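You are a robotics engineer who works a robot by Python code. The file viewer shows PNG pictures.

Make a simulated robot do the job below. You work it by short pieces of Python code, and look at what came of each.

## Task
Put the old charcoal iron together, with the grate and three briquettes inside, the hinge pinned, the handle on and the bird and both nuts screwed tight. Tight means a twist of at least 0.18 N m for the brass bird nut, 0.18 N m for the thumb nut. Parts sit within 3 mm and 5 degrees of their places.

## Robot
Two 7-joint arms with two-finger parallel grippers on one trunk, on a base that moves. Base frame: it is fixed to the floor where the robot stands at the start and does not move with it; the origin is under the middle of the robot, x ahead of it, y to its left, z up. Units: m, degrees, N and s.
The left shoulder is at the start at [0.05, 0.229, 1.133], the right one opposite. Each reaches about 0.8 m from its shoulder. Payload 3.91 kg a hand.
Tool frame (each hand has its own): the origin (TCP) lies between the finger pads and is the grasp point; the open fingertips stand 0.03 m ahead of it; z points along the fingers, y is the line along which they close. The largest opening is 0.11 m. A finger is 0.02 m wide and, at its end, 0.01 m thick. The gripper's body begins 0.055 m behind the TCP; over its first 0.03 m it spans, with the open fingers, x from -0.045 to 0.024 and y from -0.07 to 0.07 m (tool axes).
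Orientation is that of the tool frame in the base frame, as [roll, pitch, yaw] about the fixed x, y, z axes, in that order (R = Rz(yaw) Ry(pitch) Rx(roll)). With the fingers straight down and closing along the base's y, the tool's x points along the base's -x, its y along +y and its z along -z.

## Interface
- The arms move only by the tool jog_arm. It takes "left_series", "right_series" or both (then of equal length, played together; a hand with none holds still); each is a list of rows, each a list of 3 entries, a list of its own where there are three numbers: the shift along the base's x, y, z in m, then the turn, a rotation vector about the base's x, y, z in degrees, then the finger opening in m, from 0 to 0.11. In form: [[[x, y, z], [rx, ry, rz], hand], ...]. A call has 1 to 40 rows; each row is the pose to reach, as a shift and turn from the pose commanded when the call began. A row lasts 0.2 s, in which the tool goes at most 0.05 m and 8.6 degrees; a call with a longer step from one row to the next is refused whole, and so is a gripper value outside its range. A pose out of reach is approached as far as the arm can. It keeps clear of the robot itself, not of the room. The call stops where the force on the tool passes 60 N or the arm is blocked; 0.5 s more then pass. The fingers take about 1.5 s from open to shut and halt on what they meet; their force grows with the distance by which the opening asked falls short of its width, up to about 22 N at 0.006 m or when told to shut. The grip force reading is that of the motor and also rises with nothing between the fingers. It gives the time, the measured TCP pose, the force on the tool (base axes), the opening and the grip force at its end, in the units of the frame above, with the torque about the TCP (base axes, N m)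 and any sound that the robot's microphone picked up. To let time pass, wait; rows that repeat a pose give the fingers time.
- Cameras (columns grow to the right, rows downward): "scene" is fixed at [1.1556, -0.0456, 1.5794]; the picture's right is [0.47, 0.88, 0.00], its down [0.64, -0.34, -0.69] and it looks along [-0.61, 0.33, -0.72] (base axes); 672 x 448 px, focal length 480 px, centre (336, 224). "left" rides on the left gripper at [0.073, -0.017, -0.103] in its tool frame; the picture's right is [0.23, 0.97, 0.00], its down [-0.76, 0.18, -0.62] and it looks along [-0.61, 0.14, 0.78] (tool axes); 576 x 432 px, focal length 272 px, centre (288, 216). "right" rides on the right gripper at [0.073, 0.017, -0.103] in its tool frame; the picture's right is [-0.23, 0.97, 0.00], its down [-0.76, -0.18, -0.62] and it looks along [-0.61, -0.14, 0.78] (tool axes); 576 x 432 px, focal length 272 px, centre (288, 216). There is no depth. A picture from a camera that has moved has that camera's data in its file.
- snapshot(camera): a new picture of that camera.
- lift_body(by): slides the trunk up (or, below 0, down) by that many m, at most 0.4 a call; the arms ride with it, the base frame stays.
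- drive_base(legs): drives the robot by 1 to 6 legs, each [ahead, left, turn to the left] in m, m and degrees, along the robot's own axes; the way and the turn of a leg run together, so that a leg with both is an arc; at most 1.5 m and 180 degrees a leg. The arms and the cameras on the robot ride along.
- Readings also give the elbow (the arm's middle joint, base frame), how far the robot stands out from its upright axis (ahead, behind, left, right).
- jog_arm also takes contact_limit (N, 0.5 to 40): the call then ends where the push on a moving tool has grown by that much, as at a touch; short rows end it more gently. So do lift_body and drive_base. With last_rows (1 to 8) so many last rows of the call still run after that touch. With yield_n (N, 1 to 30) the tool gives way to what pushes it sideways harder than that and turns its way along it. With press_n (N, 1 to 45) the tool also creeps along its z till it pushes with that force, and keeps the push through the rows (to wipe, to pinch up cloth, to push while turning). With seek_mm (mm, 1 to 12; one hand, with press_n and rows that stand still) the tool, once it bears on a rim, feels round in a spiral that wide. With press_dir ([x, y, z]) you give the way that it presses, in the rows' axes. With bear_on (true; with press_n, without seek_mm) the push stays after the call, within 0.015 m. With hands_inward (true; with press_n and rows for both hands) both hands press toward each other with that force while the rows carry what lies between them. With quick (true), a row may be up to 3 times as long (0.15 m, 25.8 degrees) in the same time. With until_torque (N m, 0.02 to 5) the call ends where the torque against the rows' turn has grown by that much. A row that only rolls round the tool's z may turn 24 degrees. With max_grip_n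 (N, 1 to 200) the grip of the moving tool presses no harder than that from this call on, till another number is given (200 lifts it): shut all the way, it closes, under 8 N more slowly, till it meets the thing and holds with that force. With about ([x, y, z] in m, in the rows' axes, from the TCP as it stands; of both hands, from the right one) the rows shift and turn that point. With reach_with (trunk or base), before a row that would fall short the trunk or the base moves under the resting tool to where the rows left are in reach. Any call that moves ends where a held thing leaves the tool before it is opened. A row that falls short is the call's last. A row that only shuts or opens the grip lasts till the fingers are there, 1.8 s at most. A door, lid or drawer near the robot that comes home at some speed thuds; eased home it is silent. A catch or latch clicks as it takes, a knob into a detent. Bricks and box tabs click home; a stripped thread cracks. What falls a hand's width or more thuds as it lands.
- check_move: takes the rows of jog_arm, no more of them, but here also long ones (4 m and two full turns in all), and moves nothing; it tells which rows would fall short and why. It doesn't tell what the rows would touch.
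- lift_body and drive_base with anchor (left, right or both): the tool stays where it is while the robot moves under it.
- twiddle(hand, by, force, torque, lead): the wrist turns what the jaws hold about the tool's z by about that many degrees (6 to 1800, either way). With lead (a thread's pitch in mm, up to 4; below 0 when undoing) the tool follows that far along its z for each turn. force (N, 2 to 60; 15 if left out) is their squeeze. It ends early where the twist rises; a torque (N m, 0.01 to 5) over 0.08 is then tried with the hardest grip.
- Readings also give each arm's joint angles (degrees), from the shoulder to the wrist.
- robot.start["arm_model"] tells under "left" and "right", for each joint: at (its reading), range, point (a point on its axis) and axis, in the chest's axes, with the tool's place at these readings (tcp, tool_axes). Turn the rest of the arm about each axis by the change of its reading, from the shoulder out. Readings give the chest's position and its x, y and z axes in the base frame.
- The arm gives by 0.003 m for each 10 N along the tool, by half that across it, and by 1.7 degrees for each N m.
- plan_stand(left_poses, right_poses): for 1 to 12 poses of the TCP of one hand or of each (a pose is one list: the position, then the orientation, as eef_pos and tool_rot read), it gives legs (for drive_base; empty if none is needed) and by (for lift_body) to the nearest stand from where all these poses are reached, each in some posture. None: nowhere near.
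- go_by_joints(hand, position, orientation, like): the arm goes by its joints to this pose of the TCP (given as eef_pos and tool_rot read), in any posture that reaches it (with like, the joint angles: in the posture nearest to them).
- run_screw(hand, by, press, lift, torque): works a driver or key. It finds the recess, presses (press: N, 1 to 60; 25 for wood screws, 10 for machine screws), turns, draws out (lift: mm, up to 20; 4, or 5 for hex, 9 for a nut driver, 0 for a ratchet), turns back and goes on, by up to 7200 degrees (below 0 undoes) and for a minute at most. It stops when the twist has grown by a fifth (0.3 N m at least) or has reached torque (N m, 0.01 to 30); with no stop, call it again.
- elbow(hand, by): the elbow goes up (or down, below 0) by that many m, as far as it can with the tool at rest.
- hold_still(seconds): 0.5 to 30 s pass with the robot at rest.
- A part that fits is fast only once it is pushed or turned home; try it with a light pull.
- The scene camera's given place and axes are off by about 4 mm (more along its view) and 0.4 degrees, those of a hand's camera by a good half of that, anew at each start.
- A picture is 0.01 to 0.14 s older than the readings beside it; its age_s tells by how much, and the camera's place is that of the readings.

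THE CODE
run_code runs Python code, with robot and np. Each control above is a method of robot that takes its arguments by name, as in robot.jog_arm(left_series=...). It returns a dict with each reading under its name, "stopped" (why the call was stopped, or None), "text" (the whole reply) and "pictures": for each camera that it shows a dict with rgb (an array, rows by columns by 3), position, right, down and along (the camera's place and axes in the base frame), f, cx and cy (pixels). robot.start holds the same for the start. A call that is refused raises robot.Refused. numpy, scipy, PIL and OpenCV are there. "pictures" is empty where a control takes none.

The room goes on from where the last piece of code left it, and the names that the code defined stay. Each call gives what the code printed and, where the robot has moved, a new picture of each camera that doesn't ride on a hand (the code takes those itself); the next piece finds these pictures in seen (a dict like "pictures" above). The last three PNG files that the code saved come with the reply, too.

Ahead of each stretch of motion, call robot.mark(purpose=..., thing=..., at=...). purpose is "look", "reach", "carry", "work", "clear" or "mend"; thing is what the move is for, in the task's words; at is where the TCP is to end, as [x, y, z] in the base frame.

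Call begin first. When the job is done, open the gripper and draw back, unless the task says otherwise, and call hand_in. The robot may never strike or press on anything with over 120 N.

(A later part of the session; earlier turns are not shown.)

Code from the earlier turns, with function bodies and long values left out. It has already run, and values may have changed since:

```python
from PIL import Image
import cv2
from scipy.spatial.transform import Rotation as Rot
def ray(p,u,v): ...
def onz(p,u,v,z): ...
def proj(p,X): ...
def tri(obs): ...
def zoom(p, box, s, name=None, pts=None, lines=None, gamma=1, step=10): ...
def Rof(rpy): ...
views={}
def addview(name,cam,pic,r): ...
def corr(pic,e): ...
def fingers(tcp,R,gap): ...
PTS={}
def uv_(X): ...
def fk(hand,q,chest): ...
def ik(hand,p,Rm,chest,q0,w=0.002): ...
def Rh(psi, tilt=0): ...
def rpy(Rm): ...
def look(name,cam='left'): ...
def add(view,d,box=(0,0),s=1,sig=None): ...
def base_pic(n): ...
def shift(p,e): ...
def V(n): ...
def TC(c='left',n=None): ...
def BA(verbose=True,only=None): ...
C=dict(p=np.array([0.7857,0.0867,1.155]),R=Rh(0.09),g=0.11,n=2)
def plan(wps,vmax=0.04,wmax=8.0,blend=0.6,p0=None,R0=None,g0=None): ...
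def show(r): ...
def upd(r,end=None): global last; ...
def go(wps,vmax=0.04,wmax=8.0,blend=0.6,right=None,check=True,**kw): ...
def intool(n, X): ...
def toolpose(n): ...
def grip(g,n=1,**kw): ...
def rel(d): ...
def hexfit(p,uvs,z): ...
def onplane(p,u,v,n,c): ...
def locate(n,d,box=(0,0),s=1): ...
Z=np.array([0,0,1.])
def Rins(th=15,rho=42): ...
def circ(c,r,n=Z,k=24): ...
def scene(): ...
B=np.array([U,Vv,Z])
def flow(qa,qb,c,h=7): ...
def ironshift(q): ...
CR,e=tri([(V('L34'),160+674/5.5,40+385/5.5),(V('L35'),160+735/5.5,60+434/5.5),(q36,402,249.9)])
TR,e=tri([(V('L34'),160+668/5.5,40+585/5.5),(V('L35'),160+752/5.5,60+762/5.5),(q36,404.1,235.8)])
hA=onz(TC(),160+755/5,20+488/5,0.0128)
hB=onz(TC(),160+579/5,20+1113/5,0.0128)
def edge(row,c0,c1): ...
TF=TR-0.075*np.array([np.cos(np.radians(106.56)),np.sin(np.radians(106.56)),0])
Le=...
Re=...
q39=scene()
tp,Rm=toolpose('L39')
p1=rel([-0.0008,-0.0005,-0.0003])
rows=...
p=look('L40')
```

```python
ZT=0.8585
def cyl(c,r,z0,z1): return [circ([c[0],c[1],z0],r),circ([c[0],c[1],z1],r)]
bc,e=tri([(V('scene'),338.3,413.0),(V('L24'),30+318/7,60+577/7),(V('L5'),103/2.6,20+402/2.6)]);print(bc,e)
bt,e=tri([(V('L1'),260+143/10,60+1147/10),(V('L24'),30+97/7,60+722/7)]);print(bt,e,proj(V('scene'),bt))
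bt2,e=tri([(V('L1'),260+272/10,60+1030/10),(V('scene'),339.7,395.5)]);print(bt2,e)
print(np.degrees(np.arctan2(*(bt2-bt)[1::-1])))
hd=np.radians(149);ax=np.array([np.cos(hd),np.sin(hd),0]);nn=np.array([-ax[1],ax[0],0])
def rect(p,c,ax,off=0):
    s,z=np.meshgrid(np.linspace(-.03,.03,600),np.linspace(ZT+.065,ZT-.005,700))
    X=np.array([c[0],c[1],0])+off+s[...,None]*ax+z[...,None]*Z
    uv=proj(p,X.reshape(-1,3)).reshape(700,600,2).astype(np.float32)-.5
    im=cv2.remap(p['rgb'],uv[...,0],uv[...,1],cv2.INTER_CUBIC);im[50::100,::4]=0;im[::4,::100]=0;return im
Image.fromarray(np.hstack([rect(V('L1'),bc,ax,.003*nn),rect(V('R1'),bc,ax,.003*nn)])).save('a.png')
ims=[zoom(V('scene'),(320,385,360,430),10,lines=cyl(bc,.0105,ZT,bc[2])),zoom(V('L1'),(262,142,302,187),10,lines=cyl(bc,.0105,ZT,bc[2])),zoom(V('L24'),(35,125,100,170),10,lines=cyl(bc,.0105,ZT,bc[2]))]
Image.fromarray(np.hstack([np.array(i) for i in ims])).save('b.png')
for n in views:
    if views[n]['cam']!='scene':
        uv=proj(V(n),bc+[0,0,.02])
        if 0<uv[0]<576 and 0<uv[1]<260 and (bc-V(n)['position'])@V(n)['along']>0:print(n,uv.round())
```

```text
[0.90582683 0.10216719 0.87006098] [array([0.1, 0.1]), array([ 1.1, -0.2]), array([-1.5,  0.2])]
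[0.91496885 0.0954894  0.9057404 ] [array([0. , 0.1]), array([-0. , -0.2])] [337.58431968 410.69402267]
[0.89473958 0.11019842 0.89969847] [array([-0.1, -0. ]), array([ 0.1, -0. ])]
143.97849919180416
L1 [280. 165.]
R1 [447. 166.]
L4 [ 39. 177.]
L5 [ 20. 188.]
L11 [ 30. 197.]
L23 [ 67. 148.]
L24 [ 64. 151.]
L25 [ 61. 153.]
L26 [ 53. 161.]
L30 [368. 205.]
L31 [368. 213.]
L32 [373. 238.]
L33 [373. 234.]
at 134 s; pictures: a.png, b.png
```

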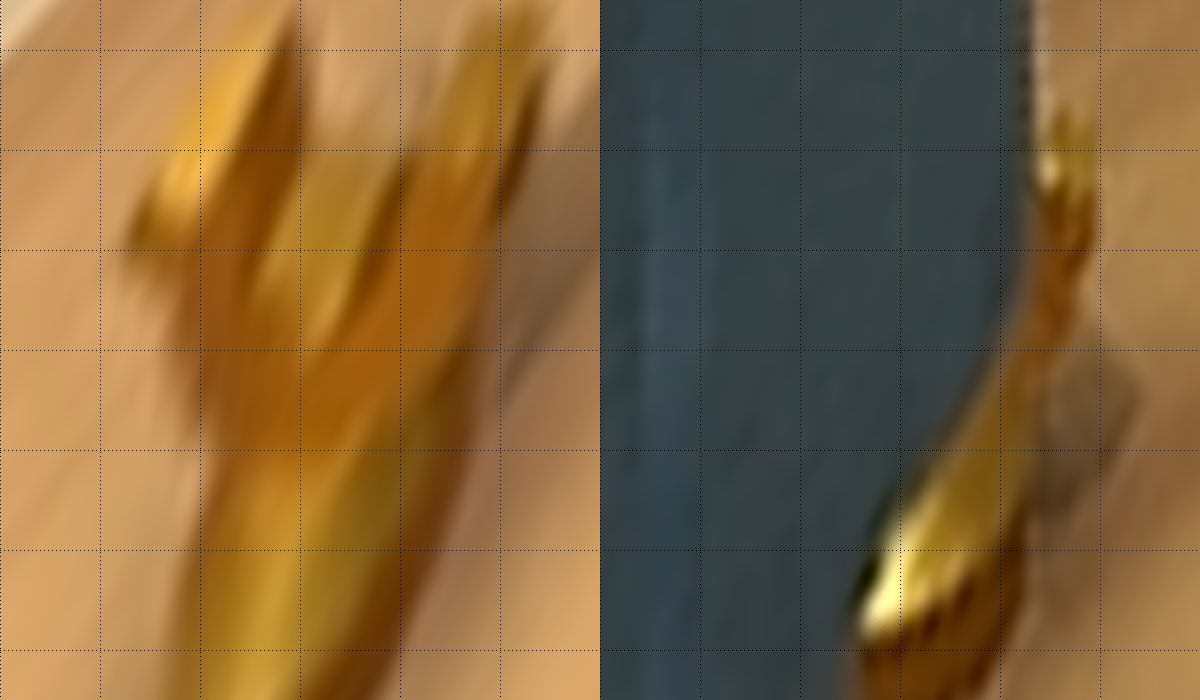

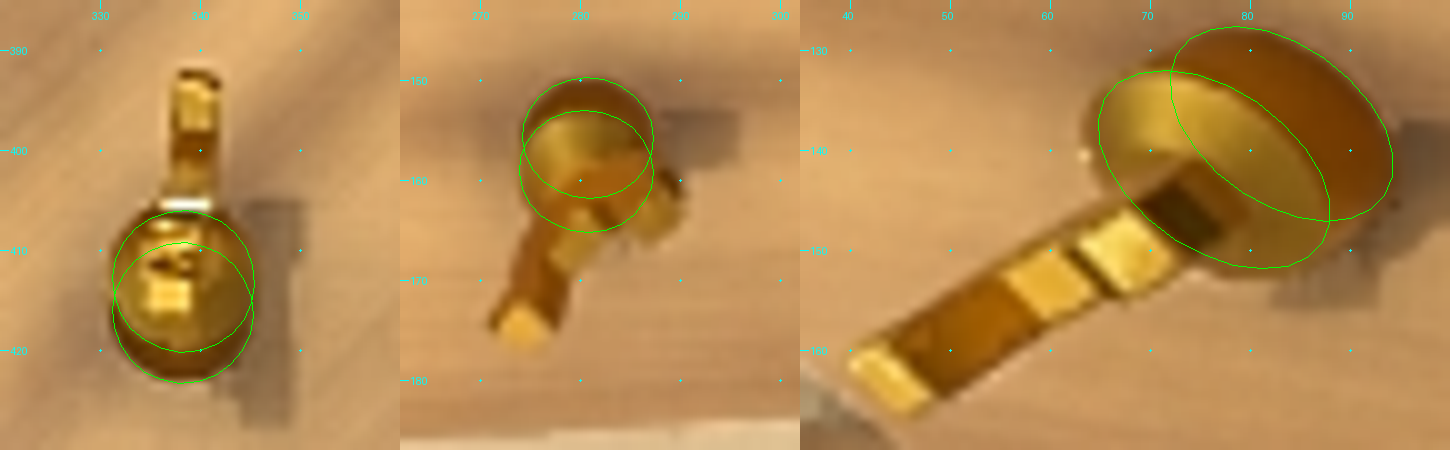

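```python
robot.mark(purpose="clear",thing="handle",at=(C['p']+0.045*Z).tolist())
grip(0.036)
robot.mark(purpose="reach",thing="brass bird nut",at=[bc[0],bc[1],0.908])
go([(C['p']+0.052*Z,None,None),((bc[0]-.01,bc[1]+.01,1.02),Rh(142),0.028),((bc[0],bc[1],0.952),Rh(145),0.026)],0.03)
p=look('L41')
zoom(p,(230,80,350,200),9,'a.png',lines=cyl(bc,.0105,ZT,bc[2]),pts=[bt,bt2])
q41=scene();zoom(q41,(310,200,450,365),7,'b.png',gamma=.7)
zoom(p,(0,0,576,300),2.5,'c.png',gamma=.7,step=20)
```

```text
t 134.1 stop: None | pos [0.7668, 0.2653, 1.0076] rot [-180.0, 0.1, -73.4] F [-0.5, 0.0, -0.3] M [0.0, 0.0, -0.01] gap 0.036 gf 0.1 
  q [91.6, 66.0, -80.4, 88.9, -89.5, 101.2, -50.5] elb [0.574 0.204 1.142] chest [0.2957, -0.1421, 1.1323] cmd [0.767  0.2653 1.0084]
   ["left joints allow a turn about the tool's z of: [120.0, -220.0]", 'left_mean force: [0.29, 0.14, 0.44]']
t 137.1 stop: None | pos [0.9062, 0.1009, 0.9519] rot [179.7, 0.1, -35.2] F [-0.6, -0.5, 0.2] M [0.02, -0.02, 0.0] gap 0.0256 gf 0.1 
  q [87.3, 27.8, -82.0, 53.8, -95.6, 94.0, -9.6] elb [0.661 0.018 1.125] chest [0.2957, -0.1421, 1.1323] cmd [0.906  0.1017 0.952 ]
   ["left joints allow a turn about the tool's z of: [160.0, -180.0]"]
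L41 cam in tool [ 0.0723 -0.0172 -0.1023] [-0.6054  0.1418  0.7831]
at 137 s; pictures: scene, a.png, b.png, c.png
```

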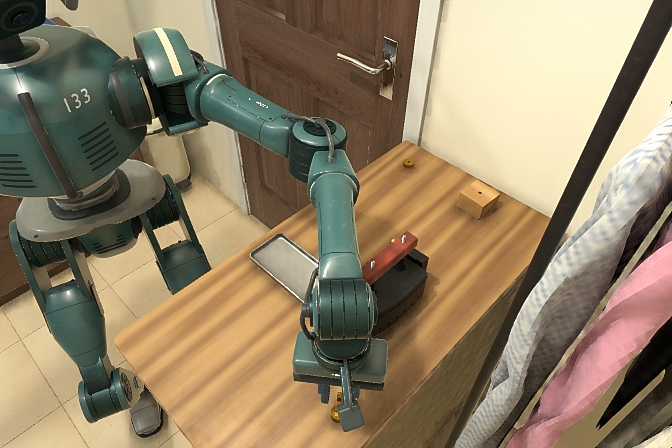

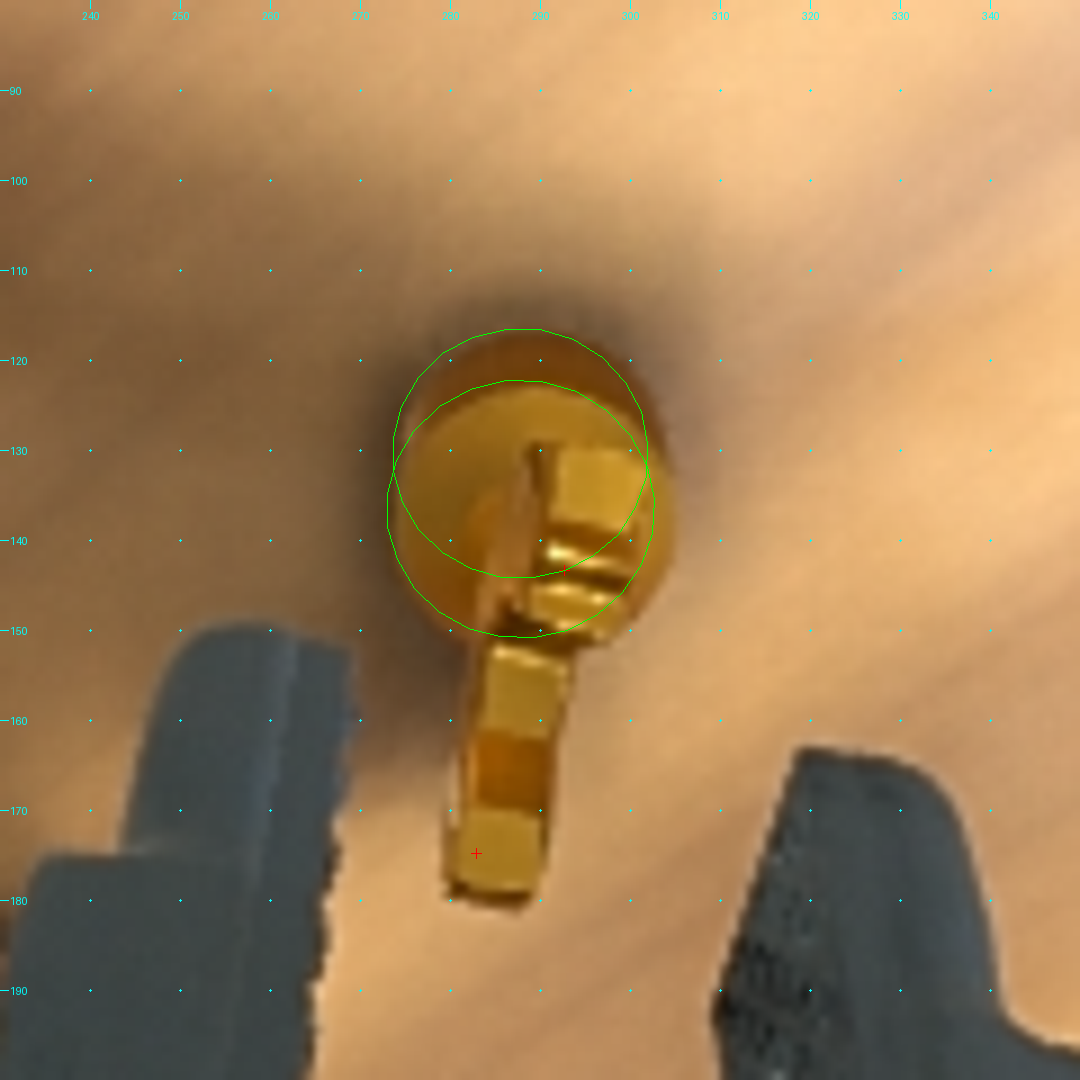

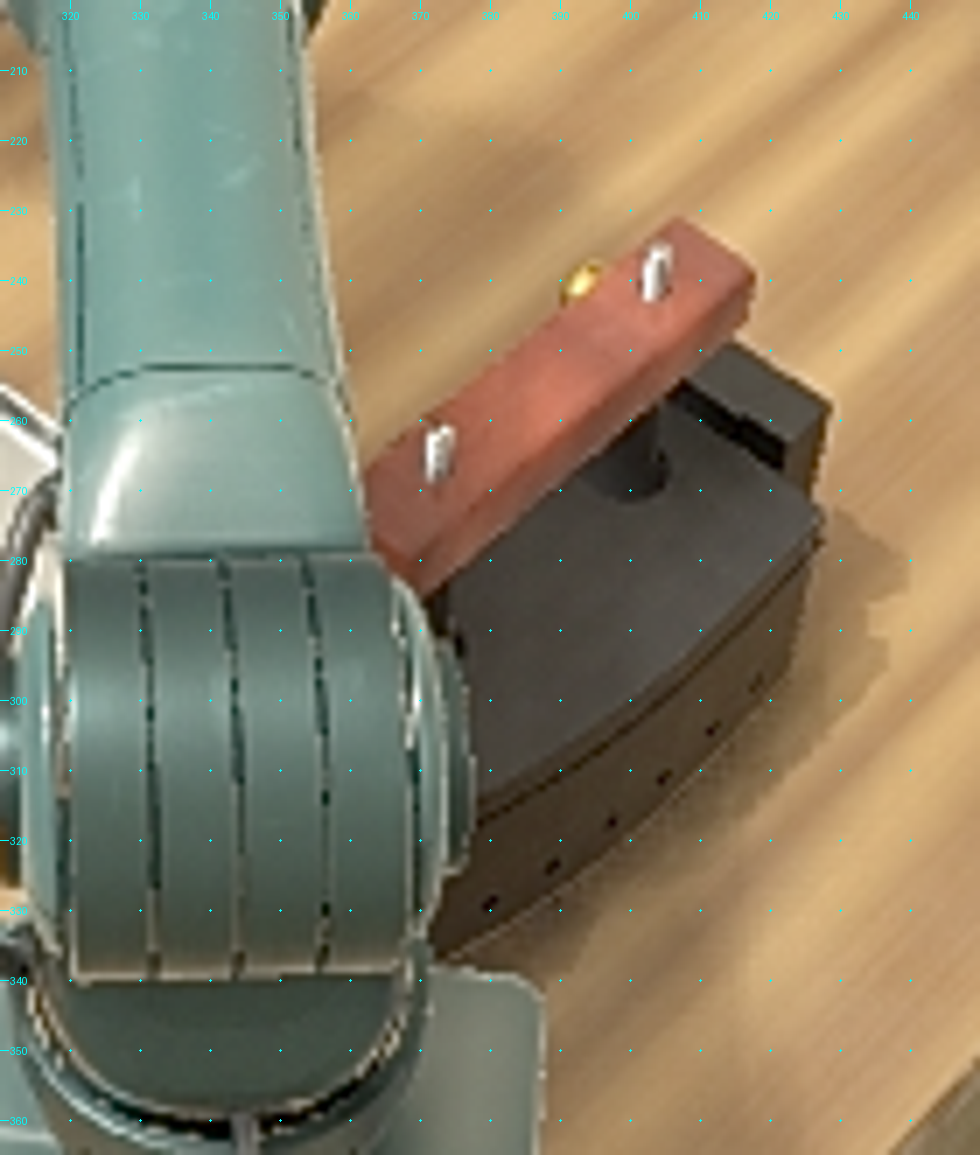

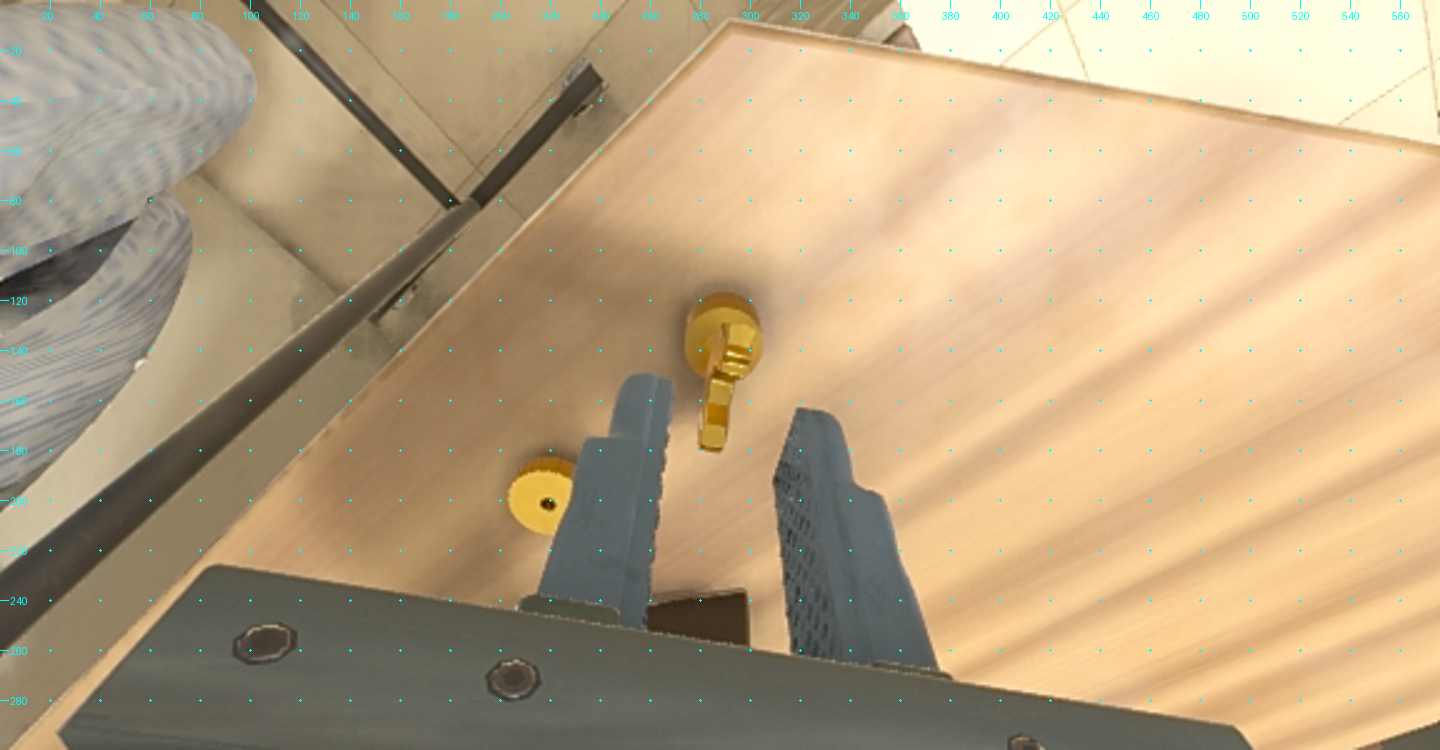

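```python
d=intool('L41',onz(p,289.4,137.3,bc[2]));dh=intool('L41',onz(p,230+598/9,80+480/9,.903));dt=intool('L41',onz(p,230+497/9,80+850/9,.8997));print(d,dh,dt)
ang=np.degrees(np.arctan2(dh[1]-dt[1],dh[0]-dt[0]));print(ang)
ang=float(np.clip(ang,-4,4))
go([(rel([d[0],d[1]*.8,d[2]-0.038]),Rh(145-ang),0.02)],vmax=0.02)
r=grip(0.0,2)
p=look('L42')
zoom(p,(230,110,350,230),9,'a.png',lines=cyl(bc,.011,ZT,bc[2]),pts=[bt,bt2])
```

```text
[-0.00079798 -0.00010522  0.08137184] [0.01566039 0.00015031 0.04843263] [-0.01392172  0.00011036  0.05173438]
0.07738204621795833
t 138.3 stop: None | pos [0.9056, 0.1018, 0.9077] rot [179.8, -0.6, -35.2] F [0.3, 0.0, 0.4] M [0.03, 0.03, 0.01] gap 0.0197 gf 0.0 
  q [83.2, 28.4, -82.8, 54.5, -96.8, 89.3, -9.5] elb [0.66  0.022 1.102] chest [0.2957, -0.1421, 1.1323] cmd [0.9054 0.1022 0.9084]
   ["left joints allow a turn about the tool's z of: [160.0, -180.0]"]
t 139.3 stop: None | pos [0.9056, 0.1019, 0.9076] rot [179.8, -0.6, -35.2] F [0.1, 0.2, -0.1] M [-0.02, -0.01, -0.02] gap 0.0064 gf 22.3 
  q [83.2, 28.4, -82.8, 54.5, -96.8, 89.3, -9.5] elb [0.66  0.022 1.102] chest [0.2957, -0.1421, 1.1323] cmd [0.9054 0.1021 0.9082]
   ["left joints allow a turn about the tool's z of: [160.0, -180.0]", 'left_mean force: [-0.06, 0.03, -0.07]']
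L42 cam in tool [ 0.0715 -0.0183 -0.1031] [-0.6085  0.1437  0.7805]
at 139 s; pictures: scene, a.png
```

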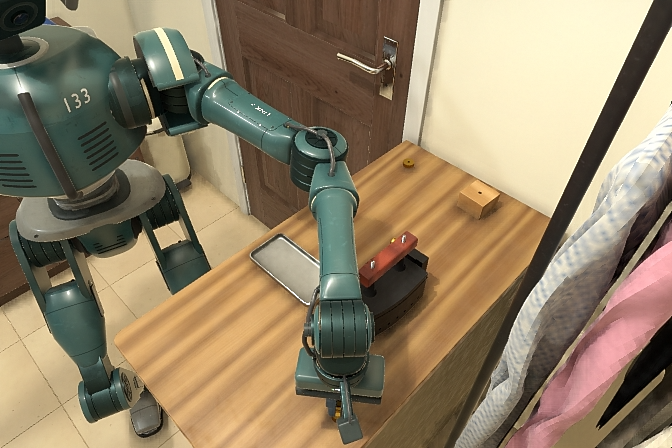

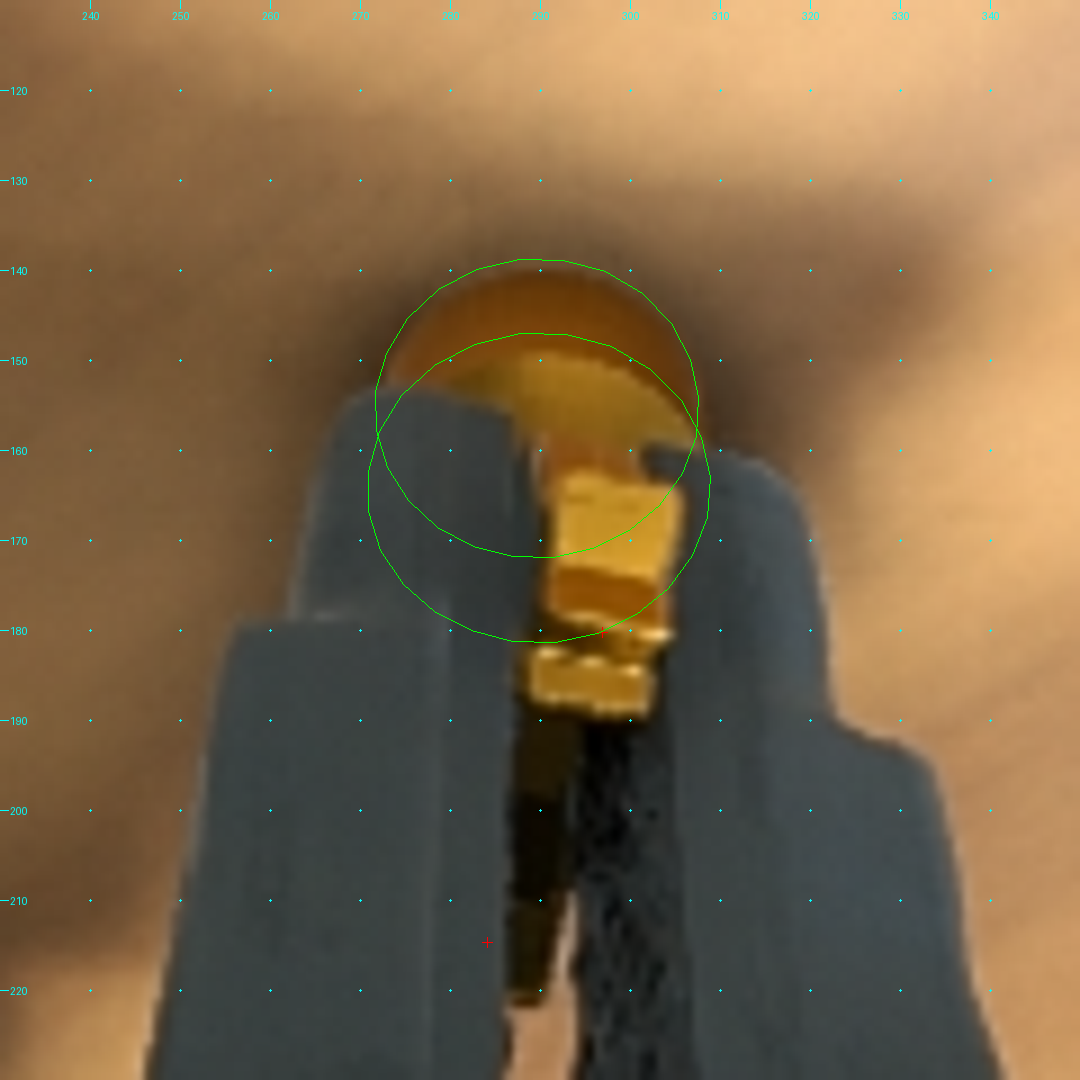

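```python
bT=onz(TC(),290.2,156.3,0.0492);print(bT)
st=PTS['stt']
robot.mark(purpose="carry",thing="brass bird nut",at=[st[0],st[1],0.99])
go([(C['p']+0.06*Z,Rh(175),None),((0.83,0.146,1.025),Rh(260),None),((st[0],st[1],1.017),Rh(300),None)],0.025,8.2)
p=look('L43')
zoom(p,(220,90,370,230),8,'a.png',gamma=.7,pts=[st])
q43=scene();zoom(q43,(310,270,380,345),12,'b.png',gamma=.7,pts=[st,C['p']+C['R']@bT])
```

```text
[5.13033677e-04 3.02670345e-05 4.92000000e-02]
t 143.9 stop: None | pos [0.7945, 0.1669, 1.0183] rot [179.7, -0.5, 119.9] F [0.5, 0.2, -0.3] M [0.01, 0.01, 0.0] gap 0.0063 gf 21.8 
  q [88.5, 52.8, -75.2, 89.5, -91.5, 103.8, 156.1] elb [0.619 0.146 1.138] chest [0.2955, -0.143, 1.1361] cmd [0.7957 0.1666 1.0172]
   ["left joints allow a turn about the tool's z of: [320.0, -10.0]"]
L43 cam in tool [ 0.0718 -0.0174 -0.1024] [-0.6096  0.1402  0.7803]
at 144 s; pictures: scene, a.png, b.png
```

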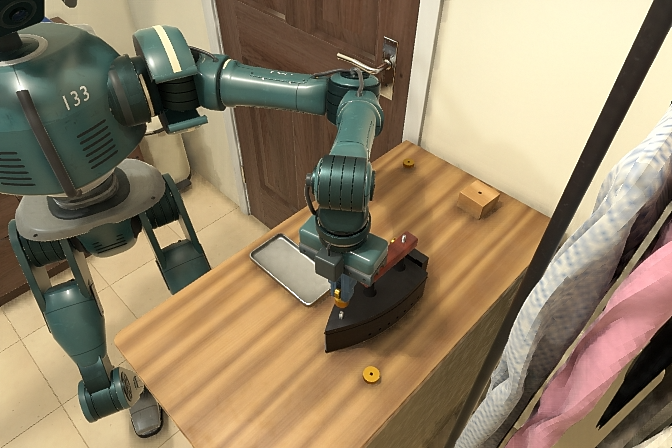

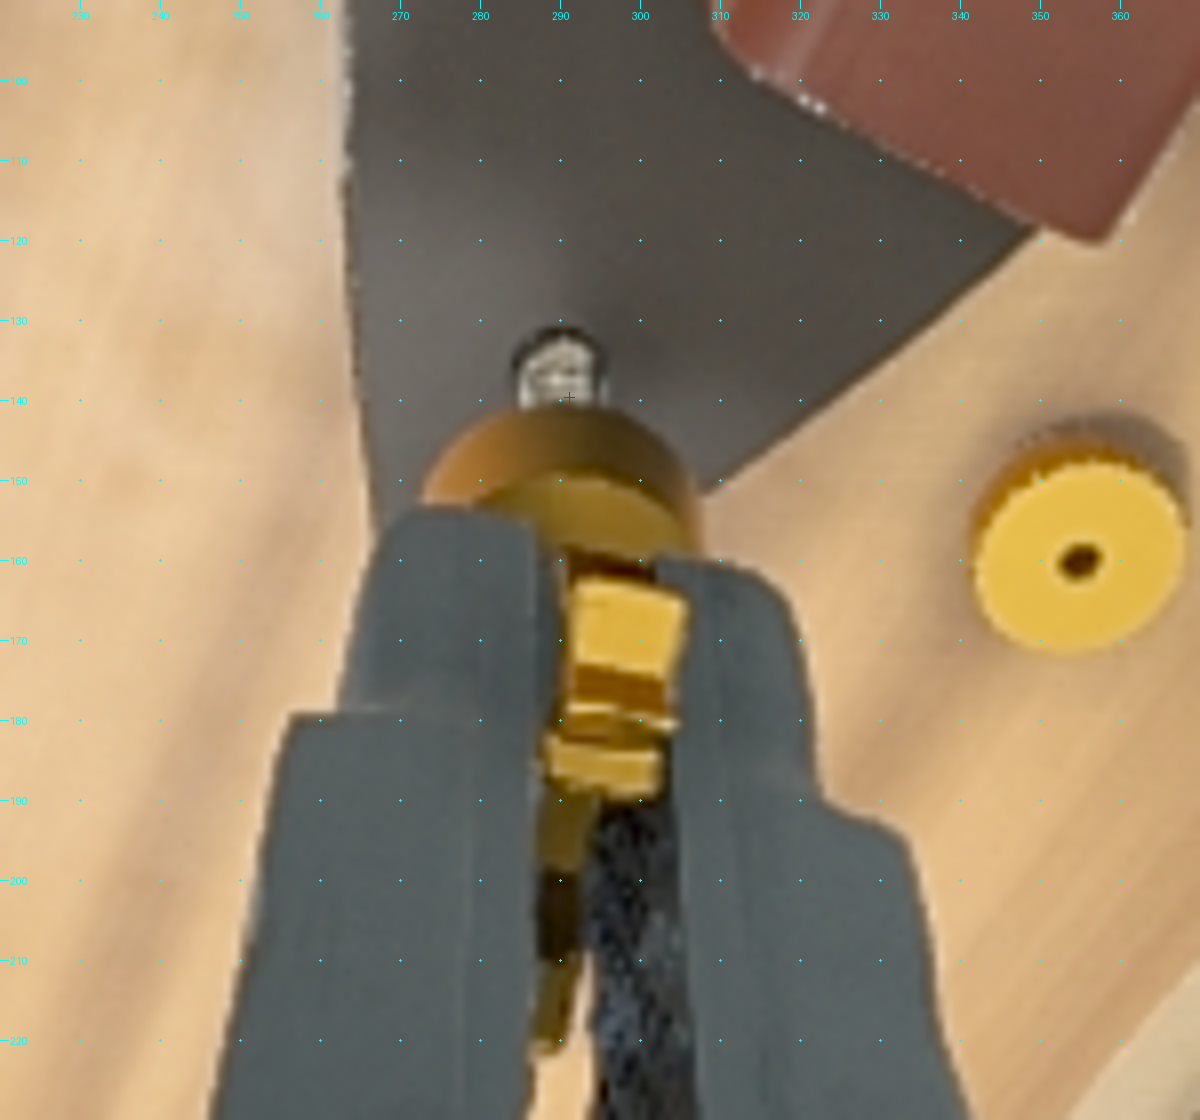

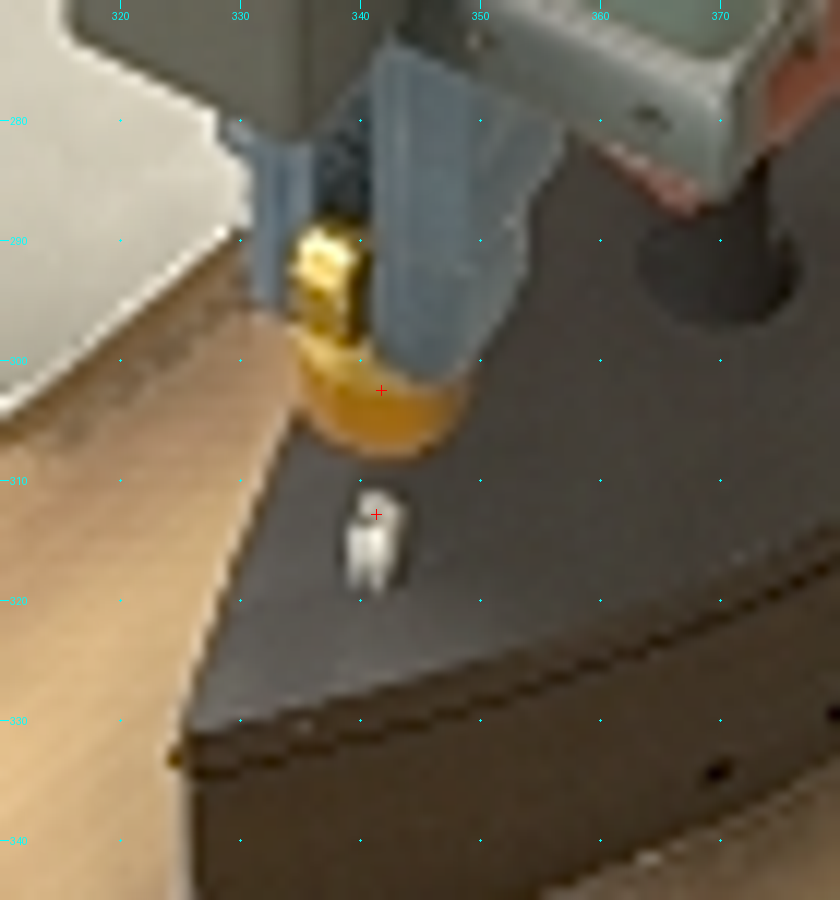

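```python
locate('L43',dict(nut2=(1080,562)),(220,90),8)
p=V('L43');X=onz(p,290.3,136.8,.9285);tp,Rm=toolpose('L43');e=X-(tp+Rm@bT);print(X,e)
p1=C['p']+[e[0],e[1],-0.022]
go([(p1,None,None)],0.012)
r=go([(p1-0.018*Z,None,None)],0.003,contact_limit=4)
p=look('L44')
zoom(p,(220,90,420,230),7,'a.png',gamma=.7,pts=[st,PTS['nut2']])
q=scene();zoom(q,(310,270,380,345),12,'b.png',gamma=.7,lines=[circ([st[0],st[1],C['p'][2]-.0492],.011)])
```

```text
locate [-0.6  1.7 -0.6] [ 0.1 -0.3] [0.7941 0.1677 1.0175] [179.72  -0.34 119.92]
[0.79686431 0.16602346 0.9285    ] [ 0.00297529 -0.00247521 -0.03984072]
t 145.1 stop: None | pos [0.7986, 0.1641, 0.9957] rot [179.8, -0.4, 119.9] F [0.0, -0.1, -1.3] M [0.01, 0.0, -0.01] gap 0.0063 gf 22.4 
  q [86.2, 52.6, -76.0, 89.4, -92.8, 101.3, 155.9] elb [0.618 0.143 1.127] chest [0.2956, -0.1431, 1.1361] cmd [0.7987 0.1642 0.9953]
   ["left joints allow a turn about the tool's z of: [320.0, -10.0]"]
t 146.4 stop: stopped in row 4 (left hand): the force on the tool changed by as much as was asked; the commanded pose now lies on the row's line, as far along as the tool got | pos [0.7967, 0.1656, 0.9905] rot [179.7, -0.4, 119.9] F [-1.1, -0.5, -0.3] M [0.02, 0.01, -0.02] gap 0.0063 gf 22.4 
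  q [88.3, 53.0, -79.1, 89.5, -91.5, 99.8, 156.0] elb [0.621 0.145 1.132] chest [0.2958, -0.1435, 1.1337] cmd [0.7967 0.1656 0.9905]
   ["left joints allow a turn about the tool's z of: [320.0, -10.0]", "stopped in row 4 (left hand): the force on the tool changed by as much as was asked; the commanded pose now lies on the row's line, as far along as the tool got"]
L44 cam in tool [ 0.0718 -0.0155 -0.1031] [-0.6066  0.1396  0.7827]
at 146 s; pictures: scene, a.png, b.png
```

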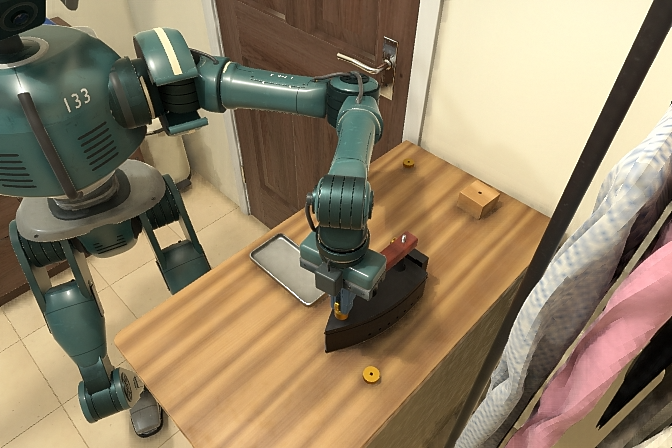

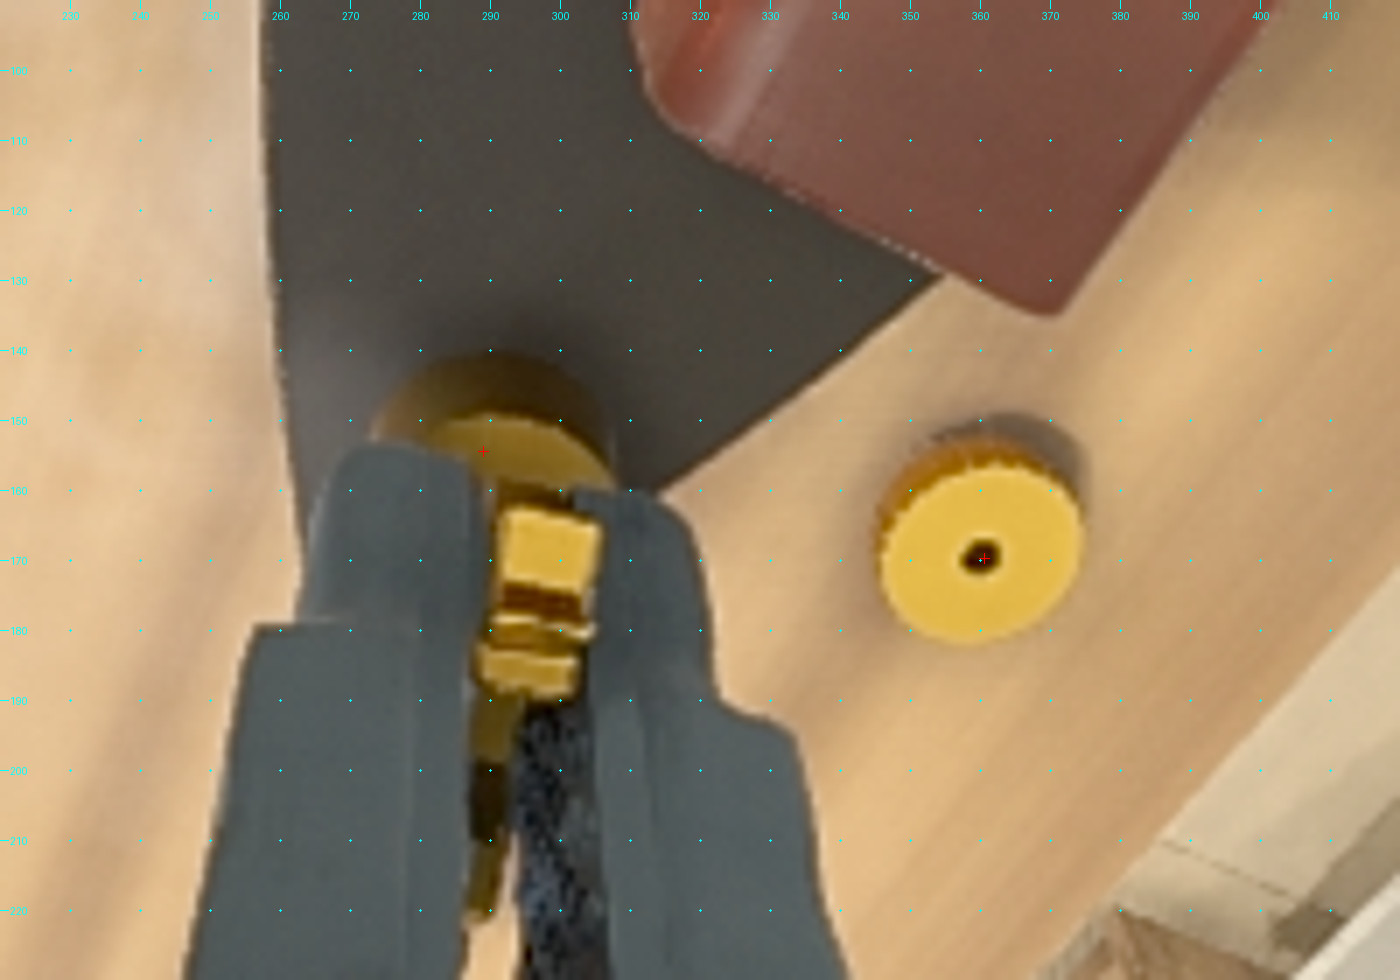

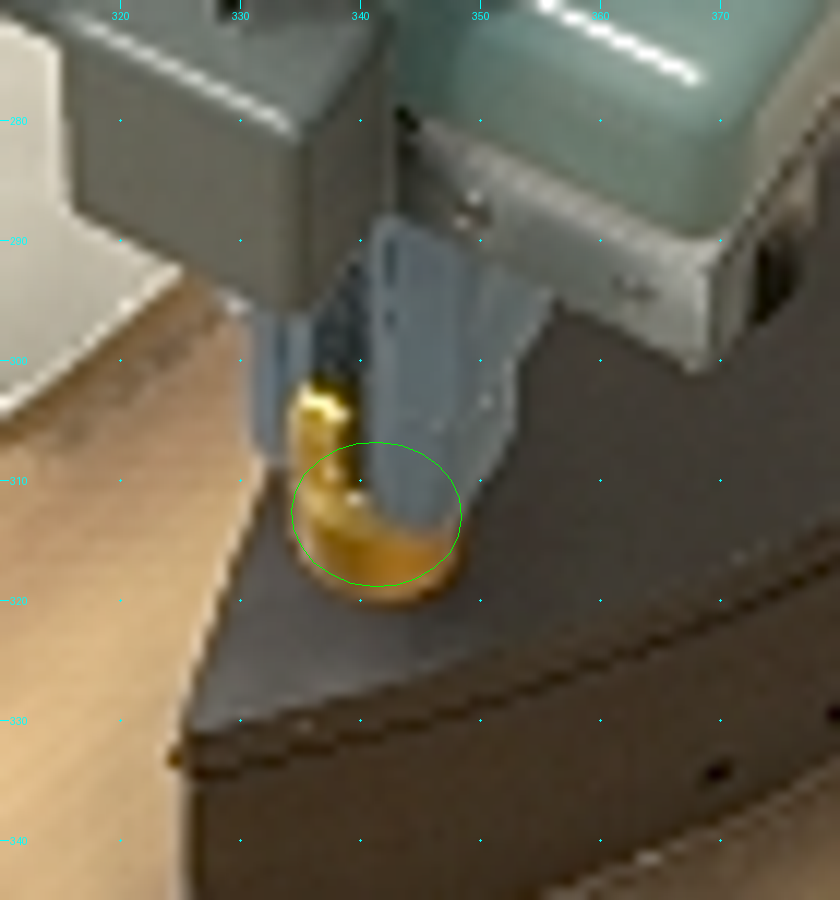

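```python
p3=V('L43')
PTS['hc']=onz(p3,220+1098/8,90+247/8,.9955)
locate('L44',dict(nut2=(981,557),hc=(1046,319)),(220,90),7)
p=V('L44');tp,Rm=toolpose('L44');bb=tp+Rm@bT;print(bb,bb-X,bb-st)
for n,pts in [('L43',[(263.2,100),(264,125),(266,145)]),('L44',[(257.3,100),(258.8,125),(261,145)])]:
    g=cv2.cvtColor(V(n)['rgb'],cv2.COLOR_RGB2GRAY).astype(float)
    print([(B@(onz(V(n),edge(int(r_),int(c)-5,int(c)+6),r_+.5,.9285)-st)*1000)[:2].round(1) for c,r_ in pts])
for n,pts in [('L43',[(342,125),(330,135),(316,146)]),('L44',[(347,135),(334,145),(319,156)])]:
    g=cv2.cvtColor(V(n)['rgb'],cv2.COLOR_RGB2GRAY).astype(float)
    print([(B@(onz(V(n),edge(int(r_),int(c)-6,int(c)+7),r_+.5,.9285)-st)*1000)[:2].round(1) for c,r_ in pts])
t3,R3=toolpose('L43')
a=zoom(q43,(325,285,360,330),16,gamma=.7,lines=[circ(t3+R3@bT,.011),circ(st,.0025),circ(st*[1,1,0]+[0,0,.9285],.0037)],step=5)
b=zoom(q,(325,285,360,330),16,gamma=.7,lines=[circ(bb,.011)],step=5)
Image.fromarray(np.hstack([np.array(a),np.array(b)])).save('a.png')
zoom(p3,(270,120,315,165),20,'b.png',gamma=.7,step=5,lines=[circ(X,.0037),circ(t3+R3@bT,.011),circ(t3+R3@bT+.012*Z,.011)])
```

```text
locate [0.2 0.5 0.3] [-0.1  0.3  0.1 -0.1] [0.7976 0.1659 0.9908] [179.76  -0.42 119.89]
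[0.79738199 0.16676897 0.94159669] [0.00051768 0.0007455  0.01309669] [0.00140941 0.00017805 0.00056479]
[array([-26.5,  14.4]), array([-20.5,  -1.6]), array([-13.4, -14.9])]
[array([-28.3,  17.7]), array([-22.4,   4.2]), array([-16.6,  -7.4])]
[array([30.9, 22.7]), array([26.9, 12.7]), array([21.5,  0.7])]
[array([30.9, 22.4]), array([27.3, 13.3]), array([22.3,  2.4])]
at 146 s; pictures: a.png, b.png
```

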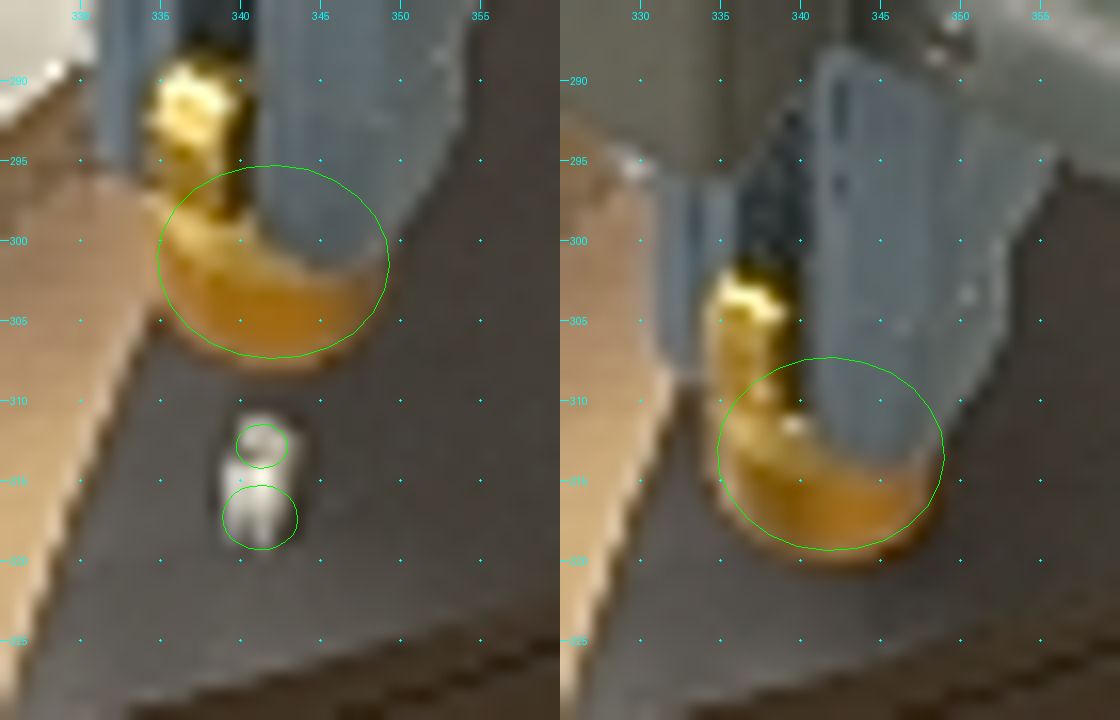

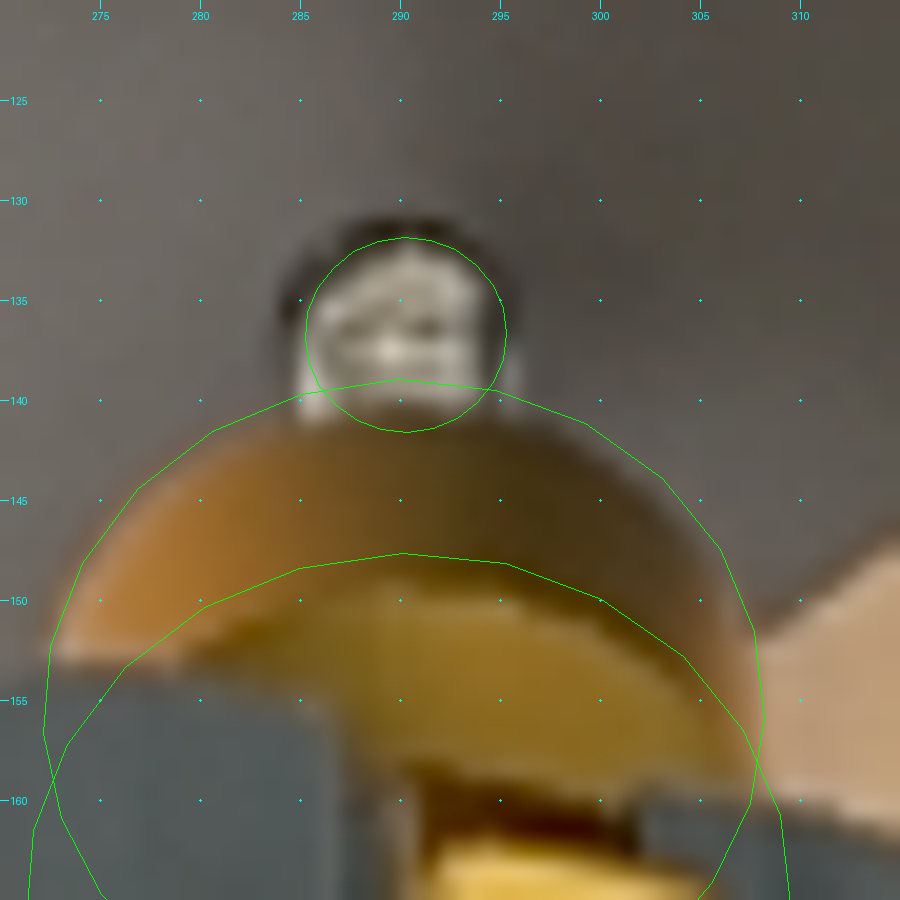

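```python
p1=C['p']+[-0.0012,0.0004,0.0002]
rows=[[(p1-C['p']).tolist(),[0,0,0],0.0]]+[[(p1-C['p']+[0,0,-z]).tolist(),[0,0,0],0.0] for z in [0.0007]+list(np.arange(0.002,0.0125,0.002))]
r=upd(robot.jog_arm(left_series=rows,contact_limit=5),(p1+[0,0,-0.012],C['R'],0.0))
p=look('L45')
zoom(p,(220,90,420,230),7,'a.png',gamma=.7,pts=[st,PTS['nut2'],PTS['hc']])
q=scene();zoom(q,(325,285,360,330),16,'b.png',gamma=.7,lines=[circ([st[0],st[1],C['p'][2]-.0492],.011)])
```

```text
t 147.9 stop: stopped in row 5 (left hand): the force on the tool changed by as much as was asked; the commanded pose now lies on the row's line, as far along as the tool got | pos [0.7958, 0.1654, 0.9902] rot [179.7, -0.4, 119.9] F [-0.2, 0.1, 0.3] M [0.0, 0.03, 0.01] gap 0.0063 gf 21.5 
  q [88.2, 53.1, -79.0, 89.7, -91.5, 99.9, 156.0] elb [0.614 0.145 1.134] chest [0.2958, -0.1435, 1.1337] cmd [0.7958 0.1654 0.9902]
   ["left joints allow a turn about the tool's z of: [320.0, -10.0]", "stopped in row 5 (left hand): the force on the tool changed by as much as was asked; the commanded pose now lies on the row's line, as far along as the tool got"]
L45 cam in tool [ 0.0732 -0.0153 -0.1039] [-0.6074  0.1395  0.7821]
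at 148 s; pictures: scene, a.png, b.png
```

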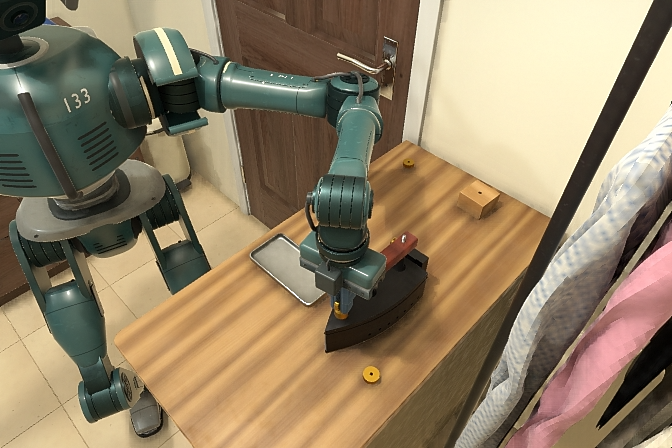

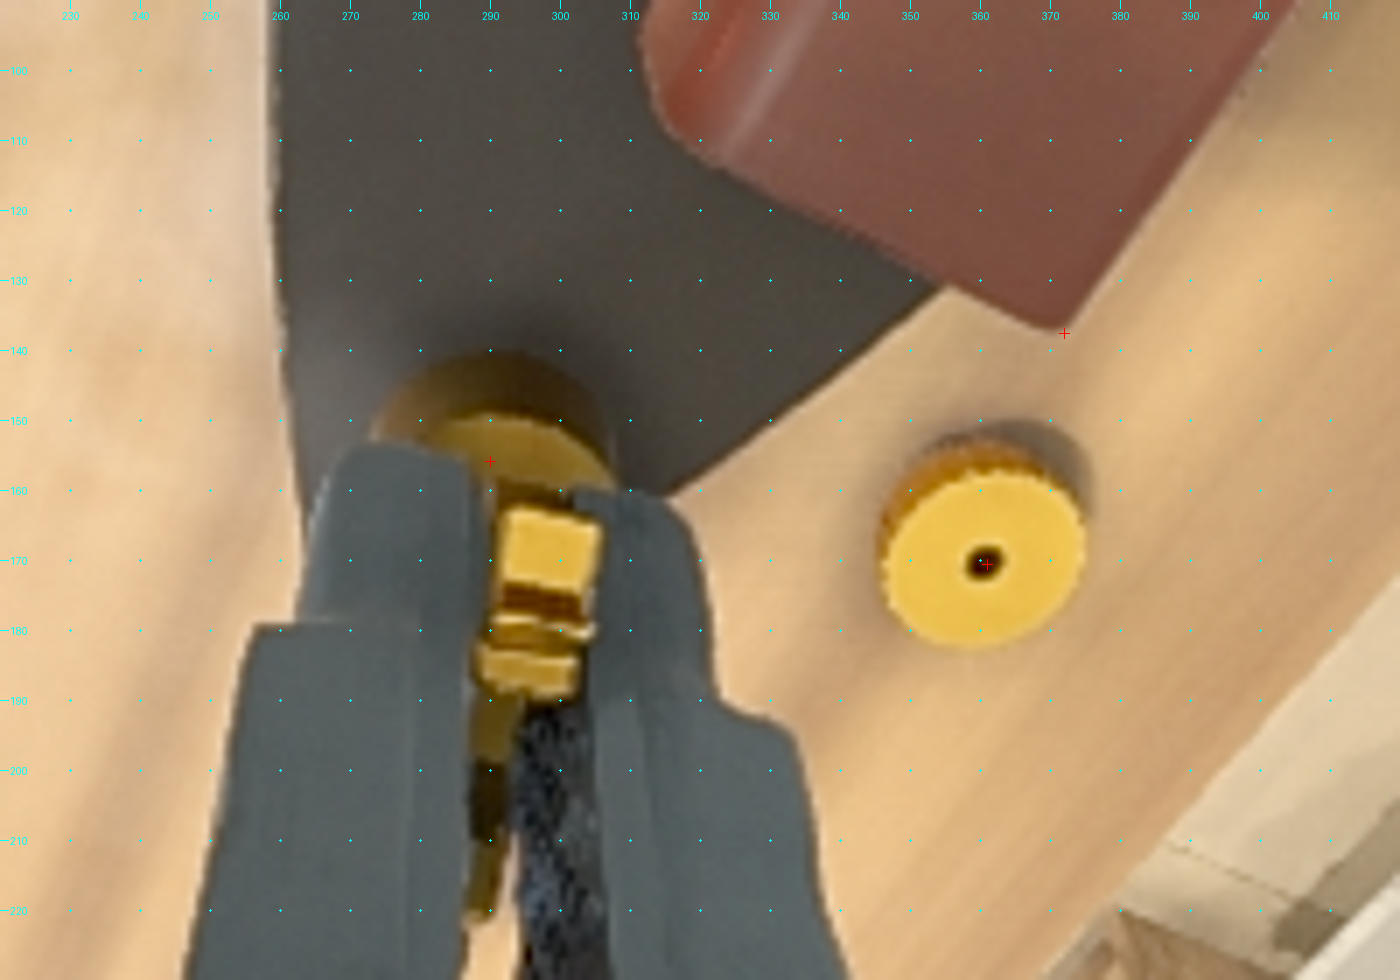

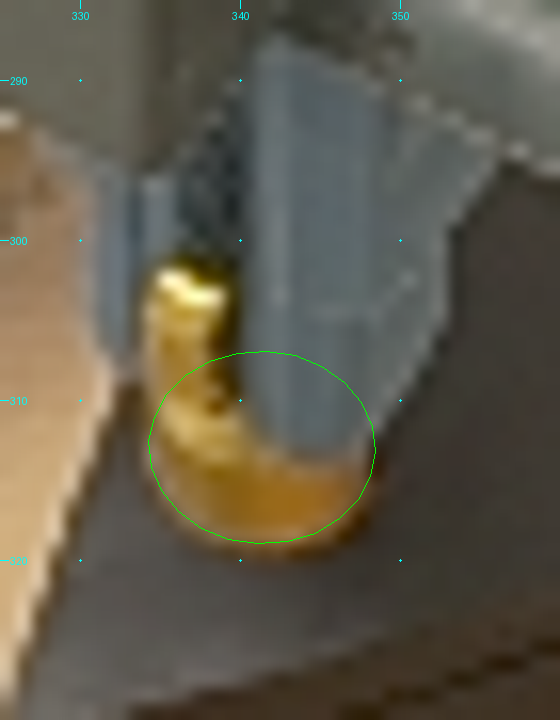

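```python
def turn(deg,step=20,g=None,dz=0,**kw):
    # deg>0: clockwise seen from above
    g=C['g'] if g is None else g
    n=int(np.ceil(abs(deg)/step))+1;v=np.ones(n);v[0]=v[-1]=.5;k=np.cumsum(v)/v.sum()
    rows=[[[0,0,float(dz*x)],[0,0,float(-deg*x)],g] for x in k]
    return upd(robot.jog_arm(left_series=rows,**kw),(C['p']+dz*Z,Rot.from_euler('z',-deg,degrees=True).as_matrix()@C['R'],g))
robot.mark(purpose="work",thing="brass bird nut",at=[st[0],st[1],0.978])
r=turn(310,15,press_n=4,until_torque=0.15)
p=look('L46')
zoom(p,(180,90,420,230),6,'a.png',gamma=.7,pts=[st,PTS['nut2'],PTS['hc']])
q=scene();zoom(q,(310,270,380,345),12,'b.png',gamma=.7,lines=[circ([st[0],st[1],.941],.011)])
```

```text
t 152.8 stop: None | pos [0.7967, 0.1651, 0.9888] rot [179.5, -0.5, 169.9] F [-1.8, -0.1, -0.6] M [0.04, 0.11, 0.02] gap 0.0063 gf 22.1 
  q [85.9, 52.7, -76.0, 89.4, -92.8, 101.4, -154.1] elb [0.617 0.143 1.123] chest [0.2957, -0.1435, 1.1337] cmd [0.7962 0.1652 0.9895]
   ["left joints allow a turn about the tool's z of: [10.0, -320.0]"]
L46 cam in tool [ 0.0733 -0.0155 -0.1019] [-0.608   0.1403  0.7814]
at 153 s; pictures: scene, a.png, b.png
```

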